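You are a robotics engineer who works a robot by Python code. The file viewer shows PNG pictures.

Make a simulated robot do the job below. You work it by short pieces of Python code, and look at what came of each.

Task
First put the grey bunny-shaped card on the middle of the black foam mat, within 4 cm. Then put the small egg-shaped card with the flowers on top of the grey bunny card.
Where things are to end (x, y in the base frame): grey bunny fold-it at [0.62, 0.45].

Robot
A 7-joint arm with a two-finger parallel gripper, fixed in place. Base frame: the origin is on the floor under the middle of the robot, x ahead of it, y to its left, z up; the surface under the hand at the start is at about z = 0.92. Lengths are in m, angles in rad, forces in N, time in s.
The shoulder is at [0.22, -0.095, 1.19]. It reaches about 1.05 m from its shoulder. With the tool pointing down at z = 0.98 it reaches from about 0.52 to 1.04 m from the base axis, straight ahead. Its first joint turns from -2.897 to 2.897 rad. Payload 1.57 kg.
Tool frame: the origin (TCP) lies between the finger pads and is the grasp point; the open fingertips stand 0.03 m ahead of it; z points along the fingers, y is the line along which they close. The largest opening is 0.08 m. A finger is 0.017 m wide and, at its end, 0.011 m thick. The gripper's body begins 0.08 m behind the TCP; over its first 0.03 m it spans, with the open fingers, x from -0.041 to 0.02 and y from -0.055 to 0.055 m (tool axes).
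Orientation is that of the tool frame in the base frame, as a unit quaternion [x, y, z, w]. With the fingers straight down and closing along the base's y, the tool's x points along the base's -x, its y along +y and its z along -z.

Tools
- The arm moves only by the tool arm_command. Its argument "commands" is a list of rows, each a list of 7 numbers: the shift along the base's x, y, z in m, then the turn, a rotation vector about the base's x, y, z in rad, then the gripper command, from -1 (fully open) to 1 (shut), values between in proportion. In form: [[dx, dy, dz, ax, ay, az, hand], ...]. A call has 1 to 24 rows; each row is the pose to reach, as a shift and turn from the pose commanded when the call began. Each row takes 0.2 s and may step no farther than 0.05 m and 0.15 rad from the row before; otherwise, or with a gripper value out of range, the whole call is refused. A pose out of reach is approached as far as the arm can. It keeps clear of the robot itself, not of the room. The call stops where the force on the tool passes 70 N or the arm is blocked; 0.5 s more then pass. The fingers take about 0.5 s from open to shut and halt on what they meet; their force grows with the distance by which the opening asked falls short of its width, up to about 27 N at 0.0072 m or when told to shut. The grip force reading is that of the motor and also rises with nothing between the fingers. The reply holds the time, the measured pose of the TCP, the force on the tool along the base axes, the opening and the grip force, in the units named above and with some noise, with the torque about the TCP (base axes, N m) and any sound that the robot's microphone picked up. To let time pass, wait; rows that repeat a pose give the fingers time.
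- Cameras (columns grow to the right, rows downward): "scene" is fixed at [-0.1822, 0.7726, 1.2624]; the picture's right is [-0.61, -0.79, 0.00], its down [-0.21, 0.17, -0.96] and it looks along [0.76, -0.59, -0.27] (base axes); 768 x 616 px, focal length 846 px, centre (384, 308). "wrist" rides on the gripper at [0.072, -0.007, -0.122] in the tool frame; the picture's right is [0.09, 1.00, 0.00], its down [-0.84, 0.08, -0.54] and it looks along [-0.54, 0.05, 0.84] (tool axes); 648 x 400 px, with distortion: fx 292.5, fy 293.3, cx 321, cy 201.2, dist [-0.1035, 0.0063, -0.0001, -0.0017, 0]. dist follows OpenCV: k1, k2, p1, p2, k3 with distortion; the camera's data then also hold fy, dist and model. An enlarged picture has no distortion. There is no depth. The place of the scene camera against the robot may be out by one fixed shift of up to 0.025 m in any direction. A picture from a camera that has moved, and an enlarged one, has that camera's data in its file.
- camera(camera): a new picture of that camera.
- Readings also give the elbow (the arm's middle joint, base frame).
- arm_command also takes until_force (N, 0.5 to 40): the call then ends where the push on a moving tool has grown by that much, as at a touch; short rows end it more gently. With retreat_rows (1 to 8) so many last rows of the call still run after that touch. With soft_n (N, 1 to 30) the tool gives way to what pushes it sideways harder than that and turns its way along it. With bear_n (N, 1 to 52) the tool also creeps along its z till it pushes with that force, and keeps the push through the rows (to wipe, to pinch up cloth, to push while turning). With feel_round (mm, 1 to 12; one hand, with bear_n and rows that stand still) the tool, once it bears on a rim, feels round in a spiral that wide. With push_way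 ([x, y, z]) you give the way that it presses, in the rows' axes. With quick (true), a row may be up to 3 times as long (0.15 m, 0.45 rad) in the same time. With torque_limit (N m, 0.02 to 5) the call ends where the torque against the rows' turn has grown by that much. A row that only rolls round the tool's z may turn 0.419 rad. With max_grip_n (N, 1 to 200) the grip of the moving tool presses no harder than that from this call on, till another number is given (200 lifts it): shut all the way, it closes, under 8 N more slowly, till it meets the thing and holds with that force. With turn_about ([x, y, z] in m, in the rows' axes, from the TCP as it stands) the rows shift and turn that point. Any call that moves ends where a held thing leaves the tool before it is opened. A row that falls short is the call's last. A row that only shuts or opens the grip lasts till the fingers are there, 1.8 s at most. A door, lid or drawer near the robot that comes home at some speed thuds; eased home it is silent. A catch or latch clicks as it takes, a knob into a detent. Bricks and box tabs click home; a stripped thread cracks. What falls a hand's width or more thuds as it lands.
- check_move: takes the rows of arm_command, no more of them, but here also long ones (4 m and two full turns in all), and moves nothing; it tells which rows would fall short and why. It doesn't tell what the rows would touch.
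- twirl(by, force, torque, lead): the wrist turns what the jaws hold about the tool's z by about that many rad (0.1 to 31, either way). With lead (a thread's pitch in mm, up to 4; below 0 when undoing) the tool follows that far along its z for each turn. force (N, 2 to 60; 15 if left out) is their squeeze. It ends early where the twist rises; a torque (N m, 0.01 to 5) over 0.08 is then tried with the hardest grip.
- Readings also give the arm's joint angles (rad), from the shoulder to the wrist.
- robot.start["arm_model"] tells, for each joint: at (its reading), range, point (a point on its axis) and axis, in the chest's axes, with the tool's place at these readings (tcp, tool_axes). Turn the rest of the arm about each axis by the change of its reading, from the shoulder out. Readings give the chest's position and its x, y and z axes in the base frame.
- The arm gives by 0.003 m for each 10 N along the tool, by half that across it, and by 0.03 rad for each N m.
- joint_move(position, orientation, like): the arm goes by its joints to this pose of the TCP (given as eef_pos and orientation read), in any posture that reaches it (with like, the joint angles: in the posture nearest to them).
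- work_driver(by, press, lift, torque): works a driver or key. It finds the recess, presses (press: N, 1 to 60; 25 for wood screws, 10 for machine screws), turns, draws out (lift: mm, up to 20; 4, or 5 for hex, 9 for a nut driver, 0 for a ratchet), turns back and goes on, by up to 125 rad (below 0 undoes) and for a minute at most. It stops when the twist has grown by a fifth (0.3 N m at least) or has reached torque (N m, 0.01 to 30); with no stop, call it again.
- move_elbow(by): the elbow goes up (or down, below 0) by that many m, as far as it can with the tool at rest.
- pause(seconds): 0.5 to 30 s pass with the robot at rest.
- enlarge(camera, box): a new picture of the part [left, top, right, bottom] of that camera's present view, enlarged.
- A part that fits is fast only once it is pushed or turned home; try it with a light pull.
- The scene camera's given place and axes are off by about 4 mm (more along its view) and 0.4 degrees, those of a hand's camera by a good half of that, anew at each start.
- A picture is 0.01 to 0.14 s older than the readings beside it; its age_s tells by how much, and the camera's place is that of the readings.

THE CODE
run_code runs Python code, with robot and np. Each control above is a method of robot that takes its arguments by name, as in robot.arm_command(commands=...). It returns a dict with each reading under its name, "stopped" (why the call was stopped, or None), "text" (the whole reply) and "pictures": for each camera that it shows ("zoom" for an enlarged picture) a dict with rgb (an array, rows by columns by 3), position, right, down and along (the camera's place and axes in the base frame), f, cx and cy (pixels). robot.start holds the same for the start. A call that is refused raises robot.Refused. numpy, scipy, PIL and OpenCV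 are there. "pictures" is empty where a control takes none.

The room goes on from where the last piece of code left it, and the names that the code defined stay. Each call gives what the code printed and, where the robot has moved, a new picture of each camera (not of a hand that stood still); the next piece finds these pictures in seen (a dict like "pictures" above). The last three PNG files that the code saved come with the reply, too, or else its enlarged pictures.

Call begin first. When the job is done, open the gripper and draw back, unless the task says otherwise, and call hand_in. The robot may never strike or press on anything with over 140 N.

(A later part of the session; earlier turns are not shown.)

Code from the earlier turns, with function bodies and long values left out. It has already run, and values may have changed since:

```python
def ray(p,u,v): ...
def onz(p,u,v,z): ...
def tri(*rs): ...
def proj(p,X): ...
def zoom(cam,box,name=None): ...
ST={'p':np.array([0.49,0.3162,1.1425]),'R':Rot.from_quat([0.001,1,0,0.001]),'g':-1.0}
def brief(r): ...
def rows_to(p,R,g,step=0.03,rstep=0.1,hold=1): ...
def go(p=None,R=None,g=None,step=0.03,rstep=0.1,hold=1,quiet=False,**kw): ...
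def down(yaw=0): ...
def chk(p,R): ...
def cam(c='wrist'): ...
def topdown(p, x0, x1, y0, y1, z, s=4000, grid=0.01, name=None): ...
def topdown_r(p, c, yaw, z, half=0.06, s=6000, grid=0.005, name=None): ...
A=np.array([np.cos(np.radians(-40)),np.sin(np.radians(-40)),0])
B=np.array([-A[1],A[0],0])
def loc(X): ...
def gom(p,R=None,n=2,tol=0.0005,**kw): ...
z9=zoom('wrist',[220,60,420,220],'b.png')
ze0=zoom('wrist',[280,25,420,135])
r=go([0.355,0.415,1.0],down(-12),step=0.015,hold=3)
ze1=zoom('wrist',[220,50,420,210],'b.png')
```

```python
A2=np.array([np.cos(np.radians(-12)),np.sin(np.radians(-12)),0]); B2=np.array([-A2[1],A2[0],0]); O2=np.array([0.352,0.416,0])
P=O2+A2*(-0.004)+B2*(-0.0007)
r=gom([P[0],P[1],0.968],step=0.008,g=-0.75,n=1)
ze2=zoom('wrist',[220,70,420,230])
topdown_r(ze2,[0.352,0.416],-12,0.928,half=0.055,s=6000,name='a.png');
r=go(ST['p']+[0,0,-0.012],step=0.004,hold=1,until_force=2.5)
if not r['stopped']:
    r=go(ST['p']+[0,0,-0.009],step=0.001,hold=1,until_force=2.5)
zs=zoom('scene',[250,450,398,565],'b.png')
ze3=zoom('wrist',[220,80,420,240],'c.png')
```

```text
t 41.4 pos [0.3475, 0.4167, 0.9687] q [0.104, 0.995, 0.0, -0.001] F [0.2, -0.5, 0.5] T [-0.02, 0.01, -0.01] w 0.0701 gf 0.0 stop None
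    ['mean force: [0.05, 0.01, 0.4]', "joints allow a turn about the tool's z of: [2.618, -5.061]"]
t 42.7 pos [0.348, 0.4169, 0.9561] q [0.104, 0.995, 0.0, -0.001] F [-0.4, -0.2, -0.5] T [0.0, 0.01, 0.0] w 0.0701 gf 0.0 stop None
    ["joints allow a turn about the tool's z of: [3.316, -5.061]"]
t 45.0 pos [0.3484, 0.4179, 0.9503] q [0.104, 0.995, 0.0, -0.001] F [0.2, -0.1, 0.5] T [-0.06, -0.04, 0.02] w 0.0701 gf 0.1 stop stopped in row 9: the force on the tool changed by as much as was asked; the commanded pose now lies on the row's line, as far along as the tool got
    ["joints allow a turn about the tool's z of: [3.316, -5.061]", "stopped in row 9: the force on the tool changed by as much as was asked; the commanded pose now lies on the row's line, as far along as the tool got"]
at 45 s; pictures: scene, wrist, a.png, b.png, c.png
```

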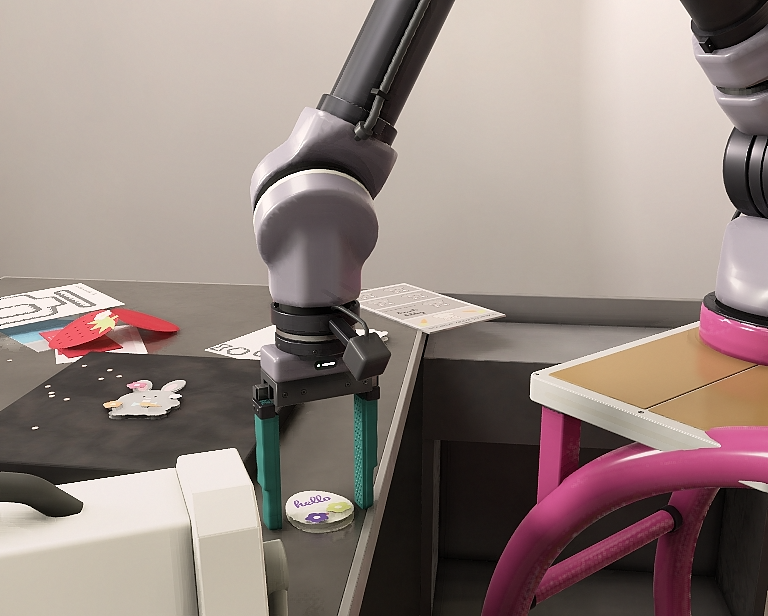

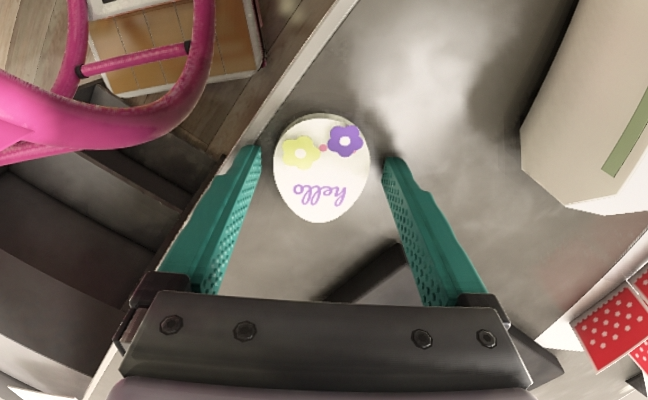

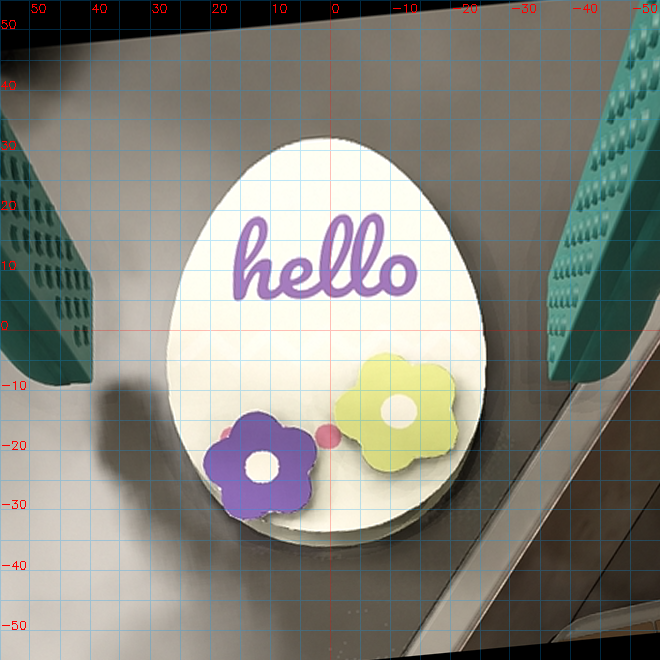

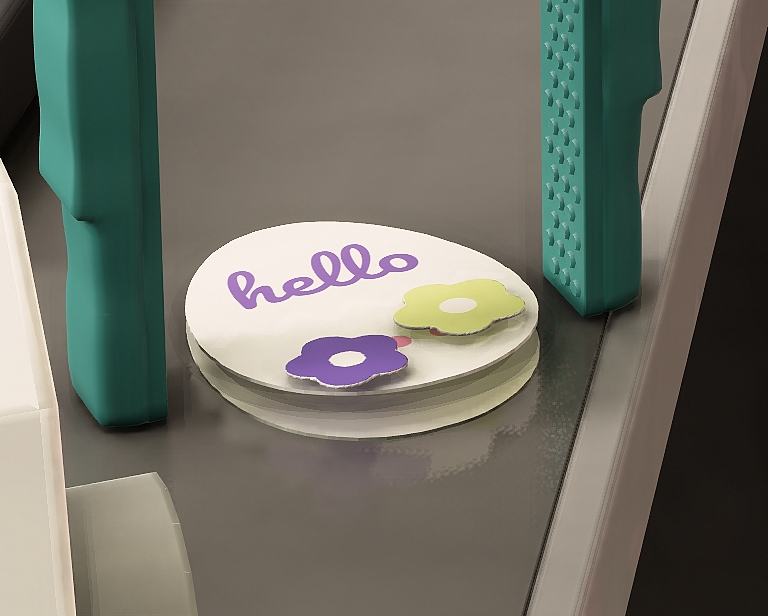

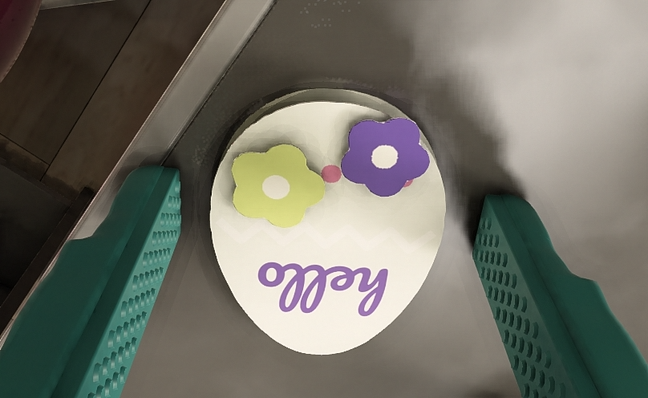

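```python
r=go(ST['p']+[0,0,0.0006],hold=2)
r=go(g=1.0,hold=8,max_grip_n=5)
zs=zoom('scene',[250,450,398,565],'a.png')
if 0.045<r['gripper_width']<0.06:
    r=go(ST['p']+[0,0,0.012],step=0.003,hold=2)
zs=zoom('scene',[250,440,398,555],'b.png')
ze4=zoom('wrist',[220,80,420,240],'c.png')
```

```text
t 45.7 pos [0.3471, 0.4171, 0.9508] q [0.104, 0.995, 0.0, -0.001] F [0.2, 0.1, 0.2] T [0.0, 0.01, 0.0] w 0.0701 gf 0.0 stop None
    ['mean force: [-0.47, -0.46, 0.21]', "joints allow a turn about the tool's z of: [3.316, -5.061]"]
t 49.7 pos [0.3473, 0.4171, 0.9507] q [0.104, 0.995, 0.0, -0.001] F [0.9, 0.9, -0.4] T [-0.01, -0.01, 0.03] w 0.0533 gf 3.1 stop None
    ['mean force: [0.0, 0.04, 0.03]', "joints allow a turn about the tool's z of: [3.316, -5.061]"]
t 51.2 pos [0.3483, 0.418, 0.9623] q [0.104, 0.995, 0.001, -0.001] F [0.3, 0.1, -0.8] T [0.03, -0.04, -0.03] w 0.0533 gf 3.8 stop None
    ['mean force: [0.34, -0.32, 0.23]', "joints allow a turn about the tool's z of: [3.491, -5.061]"]
at 51 s; pictures: scene, wrist, a.png, b.png, c.png
```

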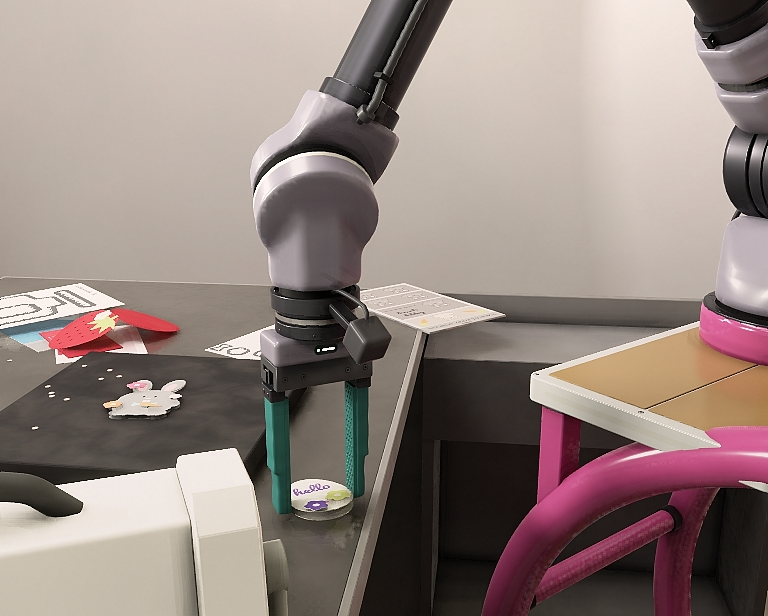

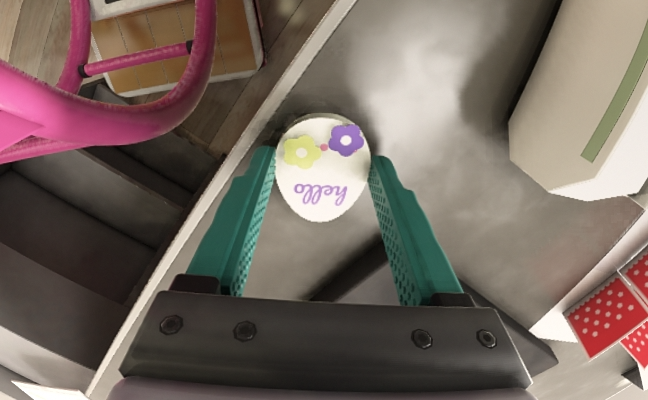

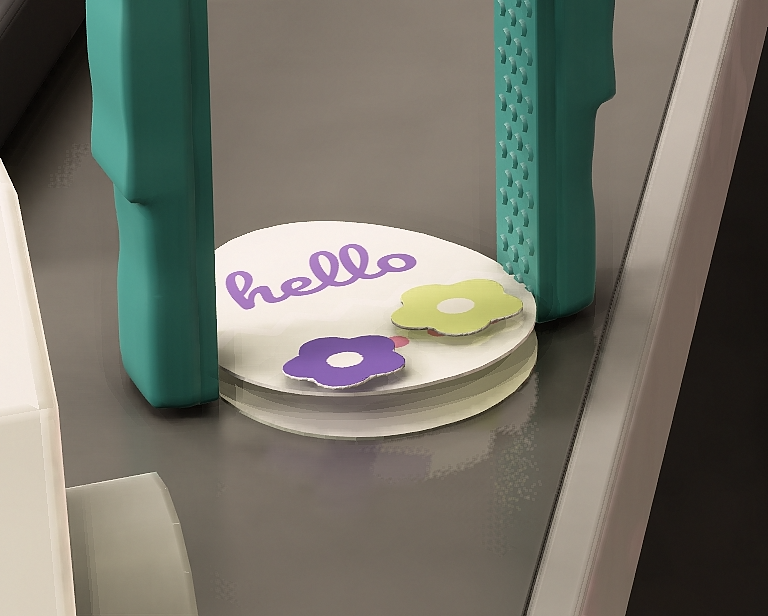

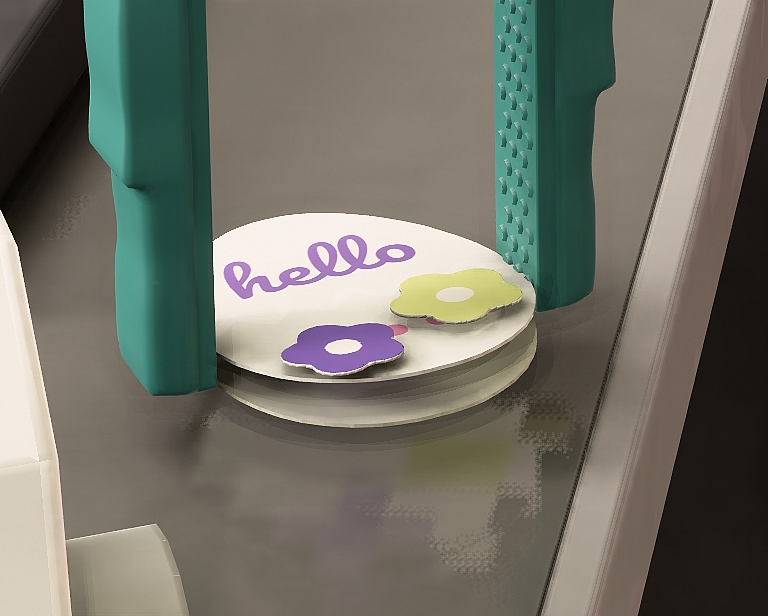

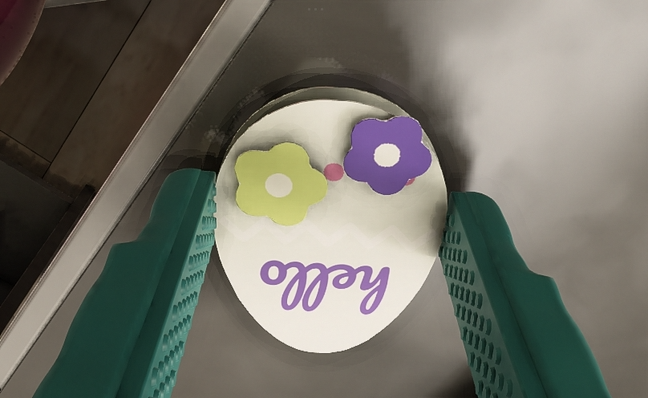

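```python
P=np.array([0.617,0.45,0])+A*(-0.011)+B*0.0008
chk([P[0],P[1],1.0],down(-62))
r=go([ST['p'][0],ST['p'][1],1.012],step=0.01,hold=1,quiet=True)
r=go([P[0],P[1],1.012],down(-62),step=0.015,rstep=0.06,hold=2)
if not r['stopped']:
    r=gom([P[0],P[1],0.993],step=0.005,n=1)
ze5=zoom('wrist',[220,80,420,240],'a.png')
zs=zoom('scene',[80,340,220,452],'b.png')
topdown_r(ze5,[0.617,0.45],-40,0.9485,half=0.065,s=5500,name='c.png');
```

```text
every row is in reach
t 56.9 pos [0.6078, 0.4576, 1.0106] q [0.514, 0.858, -0.001, 0.002] F [-0.6, 0.0, 0.2] T [0.0, -0.01, 0.01] w 0.0533 gf 3.3 stop None
    ['mean force: [0.21, -0.58, -0.14]', "joints allow a turn about the tool's z of: [2.793, -5.236]"]
t 59.4 pos [0.6083, 0.456, 0.995] q [0.514, 0.858, -0.001, 0.002] F [-0.1, 1.3, -0.2] T [-0.01, 0.0, 0.01] w 0.0533 gf 3.7 stop None
    ['mean force: [0.05, -0.01, -0.18]', "joints allow a turn about the tool's z of: [2.793, -5.236]"]
at 59 s; pictures: scene, wrist, a.png, b.png, c.png
```

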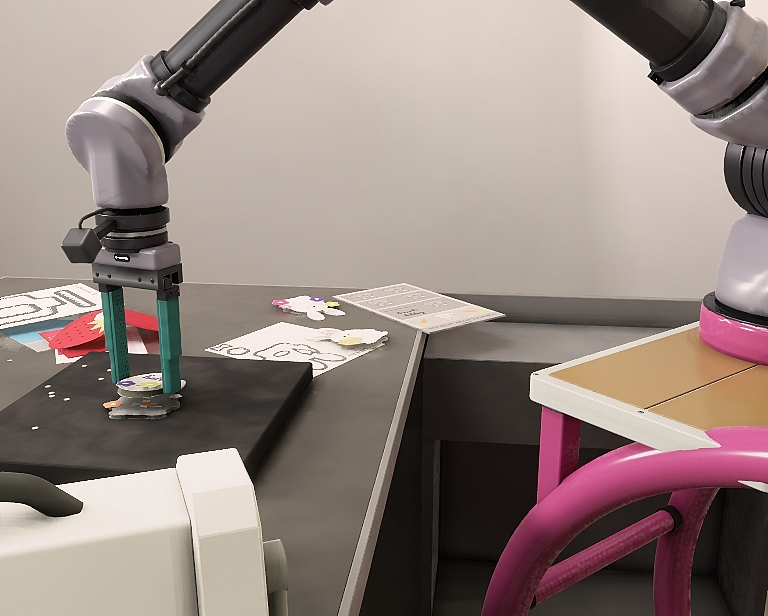

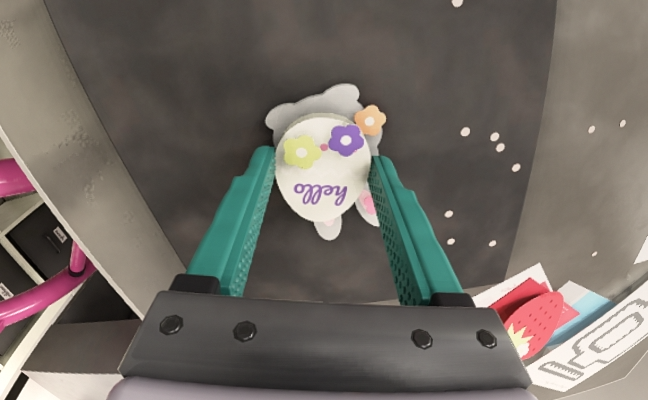

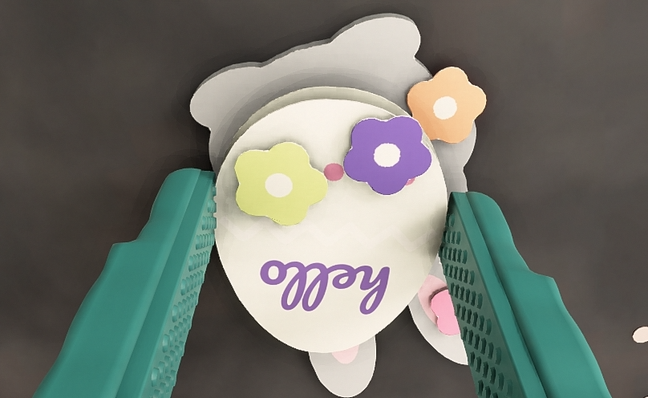

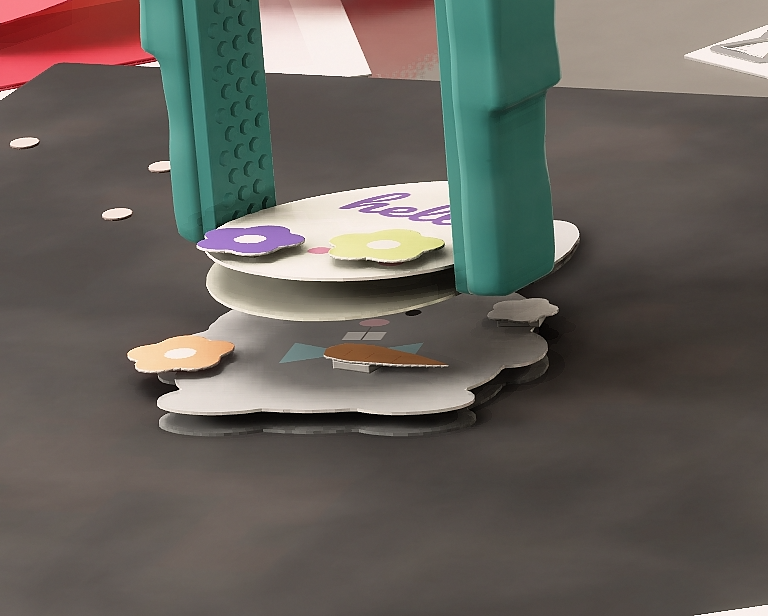

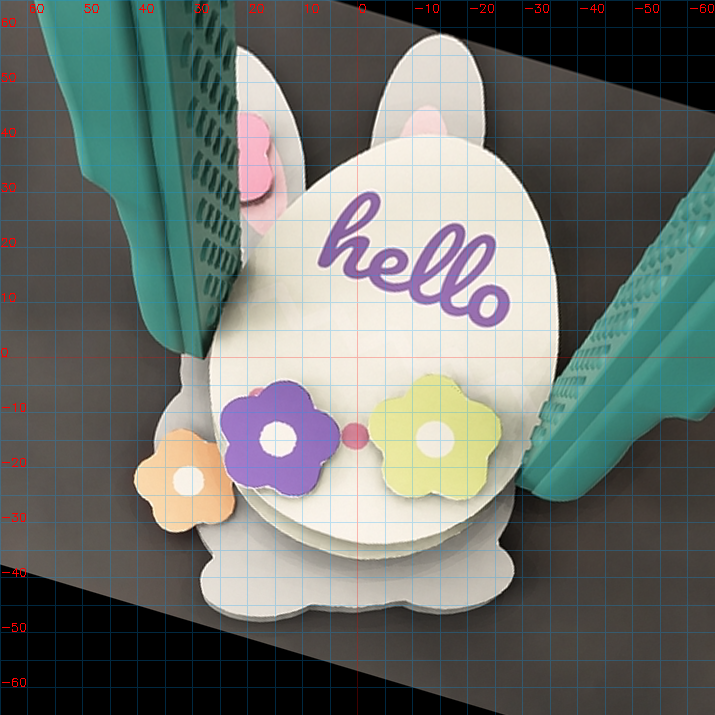

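```python
r=go(ST['p']+B*0.002-A*0.001+[0,0,-0.007],step=0.003,hold=2,until_force=2.5)
zs=zoom('scene',[80,340,220,452],'a.png')
if not r['stopped']:
    r=go(ST['p']+[0,0,-0.009],step=0.0006,hold=1,until_force=1.8)
r2=robot.pause(seconds=0.6); brief(r2)
ze6=zoom('wrist',[220,80,420,240],'c.png')
zs=zoom('scene',[80,340,220,452],'b.png')
```

```text
t 60.8 pos [0.608, 0.457, 0.9886] q [0.514, 0.858, 0.0, 0.002] F [0.6, -0.2, -0.1] T [-0.01, 0.01, 0.01] w 0.0533 gf 3.9 stop None
    ['mean force: [0.24, 0.18, 0.22]', "joints allow a turn about the tool's z of: [2.793, -5.236]"]
t 64.8 pos [0.608, 0.4565, 0.9785] q [0.514, 0.858, 0.0, 0.002] F [0.5, 0.0, 0.6] T [-0.02, 0.01, 0.0] w 0.0533 gf 2.9 stop None
    ["joints allow a turn about the tool's z of: [2.793, -5.236]", 'heard: thud']
t 65.4 pos [0.6081, 0.4565, 0.9785] q [0.514, 0.858, 0.0, 0.002] F [0.4, 0.8, 0.3] T [0.0, -0.02, 0.0] w 0.0533 gf 3.6 stop None
    ['mean force: [0.02, 0.05, 0.04]']
at 65 s; pictures: scene, wrist, a.png, c.png, b.png
```

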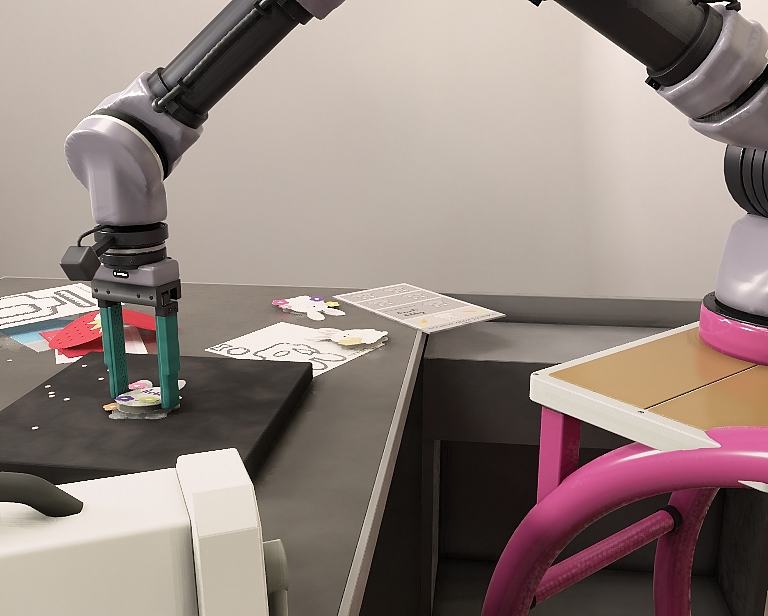

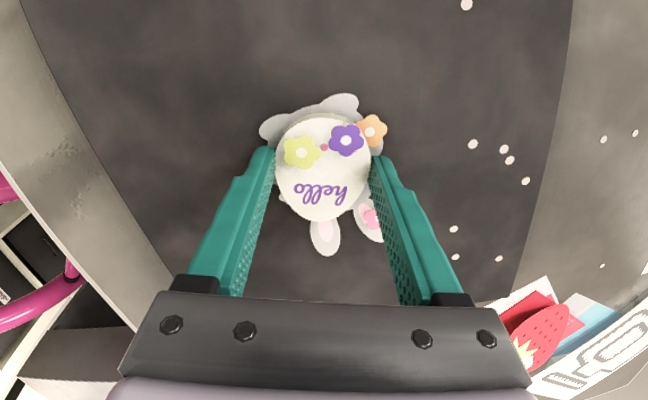

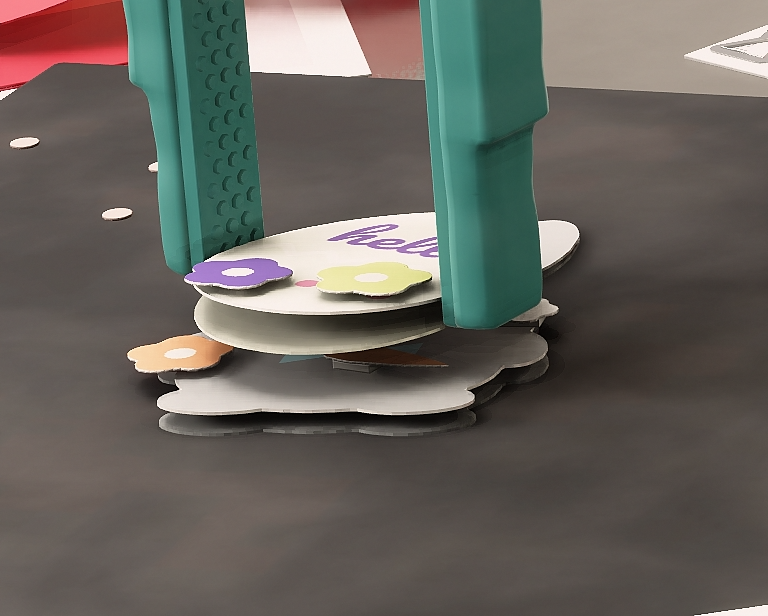

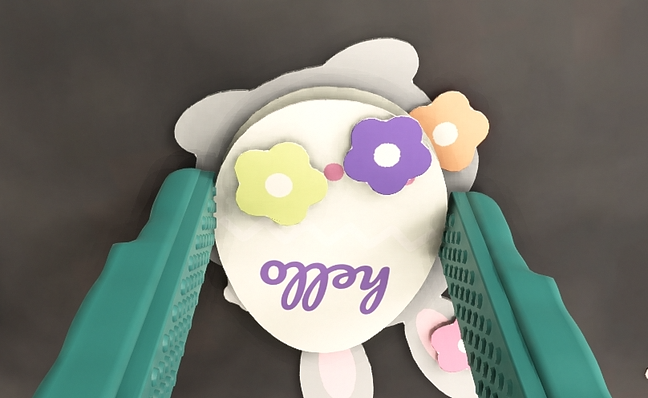

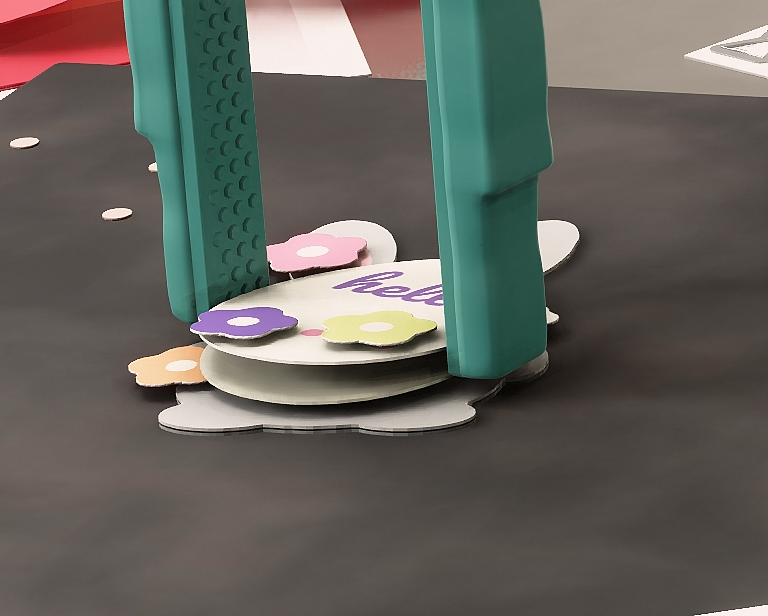

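```python
r=go(ST['p']+[0,0,0.0015],step=0.0005,hold=3)
zs=zoom('scene',[80,340,220,452],'a.png')
r=go(g=-0.6,hold=6)
zs=zoom('scene',[80,340,220,452],'b.png')
ze7=zoom('wrist',[220,80,420,240],'c.png')
```

```text
t 66.7 pos [0.6088, 0.4571, 0.9788] q [0.514, 0.858, 0.0, 0.002] F [-0.7, 0.0, -0.1] T [0.01, -0.01, 0.01] w 0.0533 gf 3.1 stop None
    ['mean force: [-0.16, 0.0, -0.01]', "joints allow a turn about the tool's z of: [2.793, -5.236]"]
t 68.7 pos [0.6093, 0.4575, 0.9812] q [0.514, 0.858, -0.001, 0.002] F [0.4, -0.3, -0.6] T [0.01, 0.01, -0.01] w 0.0643 gf 0.1 stop None
    ['mean force: [-0.02, -0.01, 0.13]', "joints allow a turn about the tool's z of: [2.793, -5.236]"]
at 69 s; pictures: scene, wrist, a.png, b.png, c.png
```

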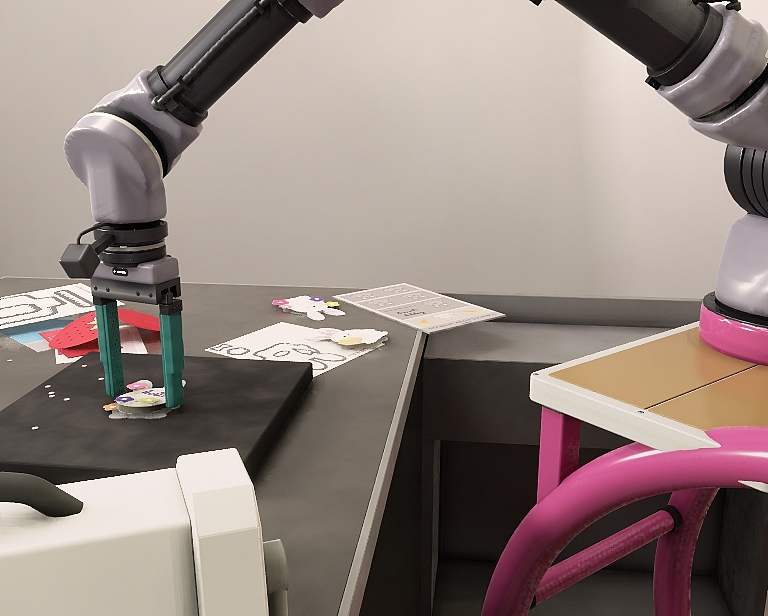

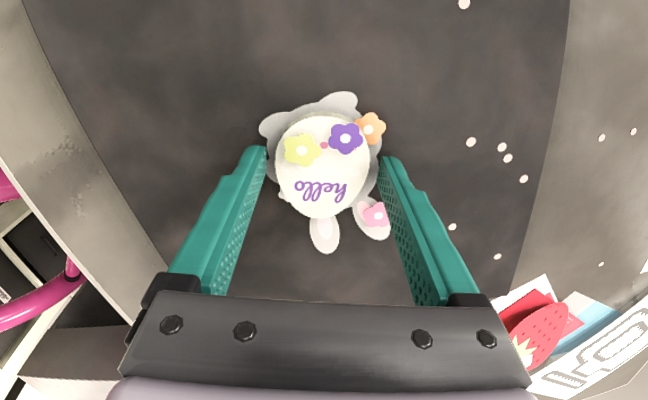

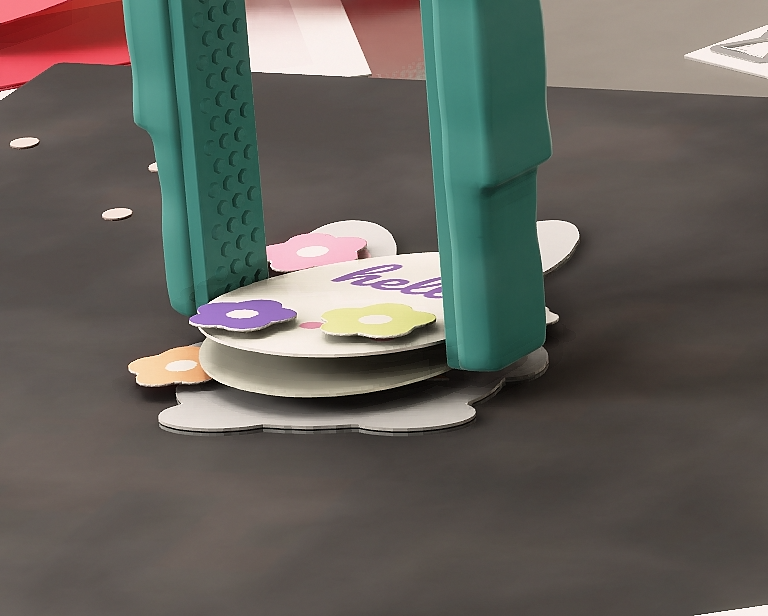

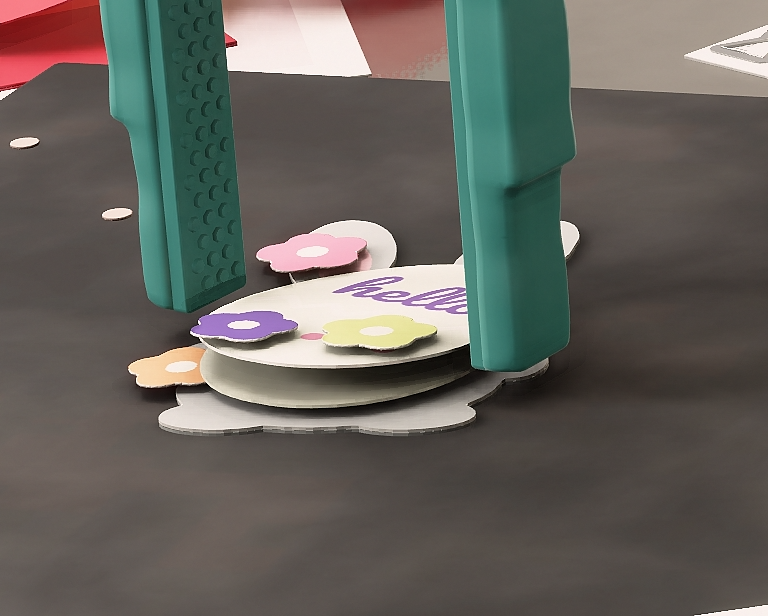

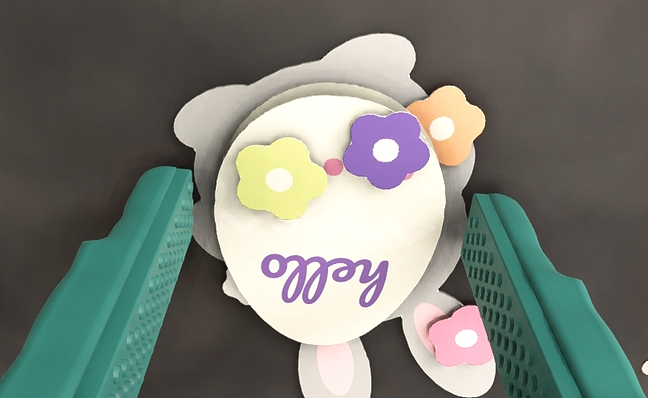

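```python
r=go(ST['p']+[0,0,0.02],step=0.005,hold=1,quiet=True)
r=go(ST['p']+[0,0,0.03],g=-1.0,step=0.015,hold=3)
zf=zoom('wrist',[240,50,400,190])
topdown_r(zf,[0.62,0.45],-40,0.948,half=0.065,s=5500,name='a.png');
r=go([0.53,0.42,1.16],down(-20),step=0.025,hold=3)
r2=robot.pause(seconds=3); brief(r2)
Wf=cam()
topdown(Wf,0.35,0.87,0.2,0.72,0.943,1400,0.05,name='c.png')
zs=zoom('scene',[80,350,208,452],'b.png')
```

```text
t 71.1 pos [0.608, 0.4583, 1.0312] q [0.513, 0.858, 0.0, 0.001] F [-0.3, -0.7, 0.1] T [0.0, 0.0, -0.02] w 0.08 gf 0.0 stop None
    ['mean force: [-0.07, -0.06, 0.35]', "joints allow a turn about the tool's z of: [2.793, -5.236]"]
t 73.4 pos [0.5299, 0.4177, 1.1598] q [0.175, 0.985, 0.001, 0.001] F [-0.5, 0.5, 0.6] T [-0.01, 0.01, 0.0] w 0.08 gf 0.1 stop None
    ['mean force: [-0.24, -0.3, 0.1]', "joints allow a turn about the tool's z of: [3.84, -4.538]"]
t 76.4 pos [0.5299, 0.4178, 1.1597] q [0.176, 0.984, 0.001, 0.001] F [0.0, 0.0, 0.6] T [0.02, 0.0, 0.0] w 0.08 gf 0.0 stop None
    ['mean force: [-0.05, 0.15, -0.01]']
at 76 s; pictures: scene, wrist, a.png, c.png, b.png
```

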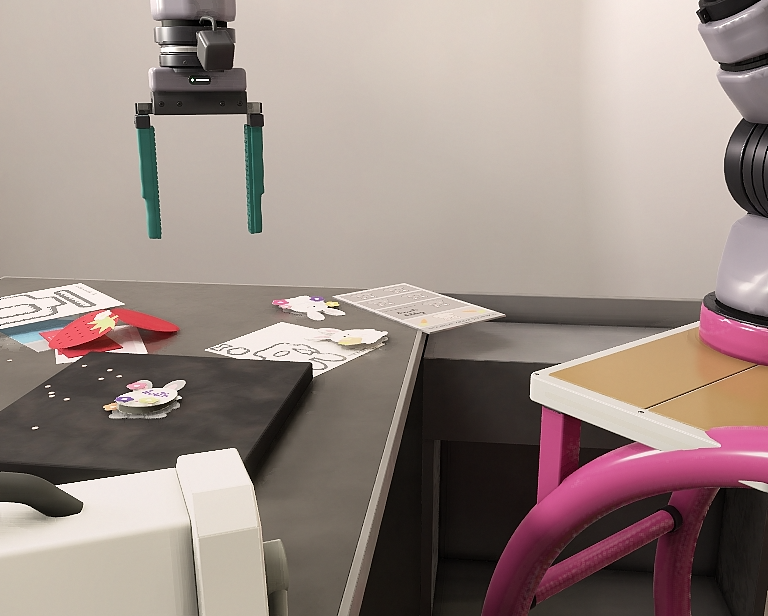

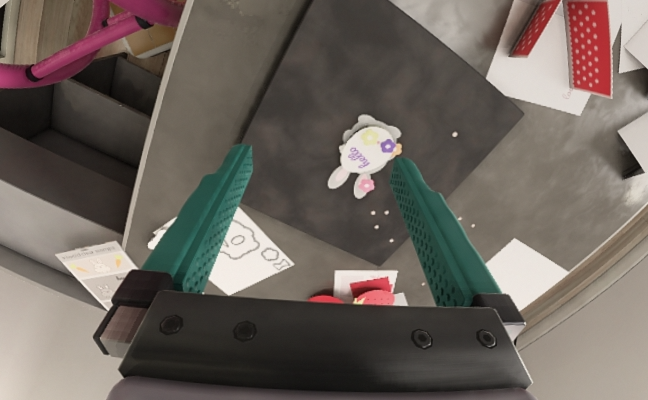

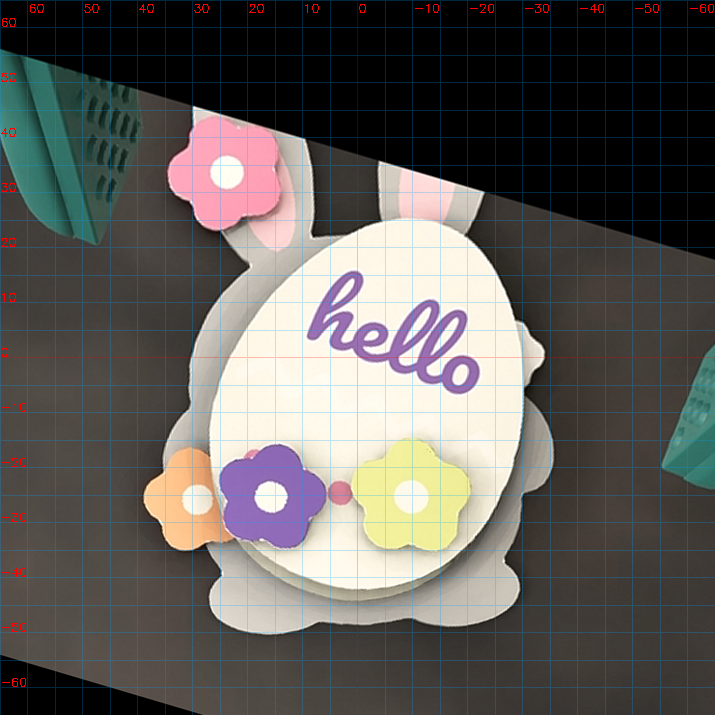

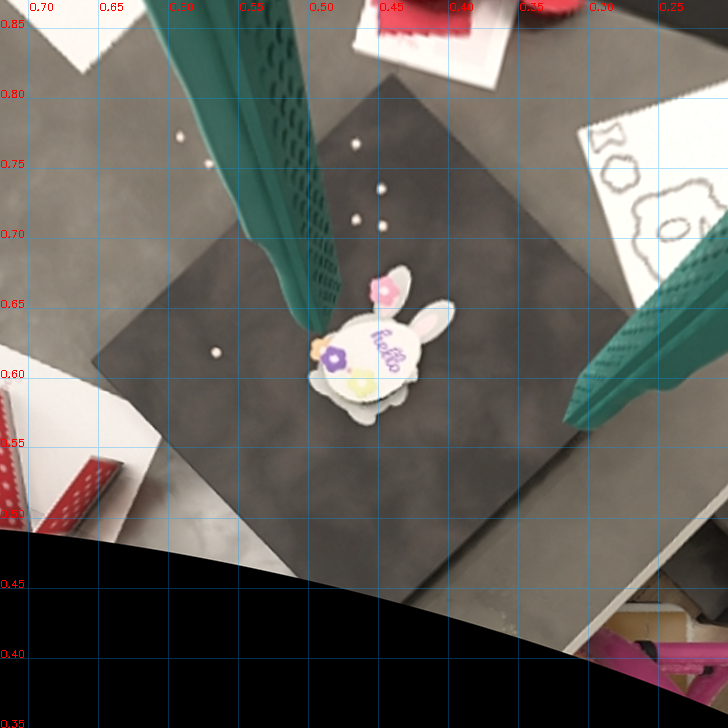

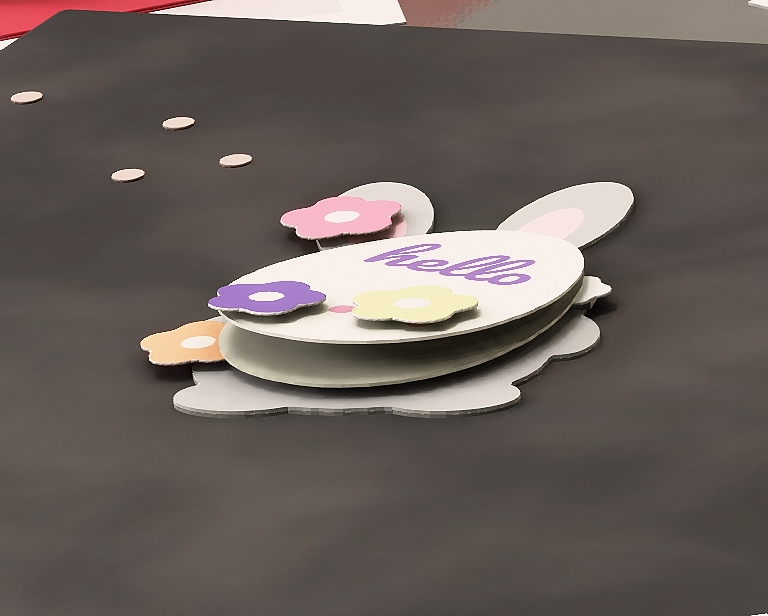

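Request:
hand_in()

```text
Handed in.
```

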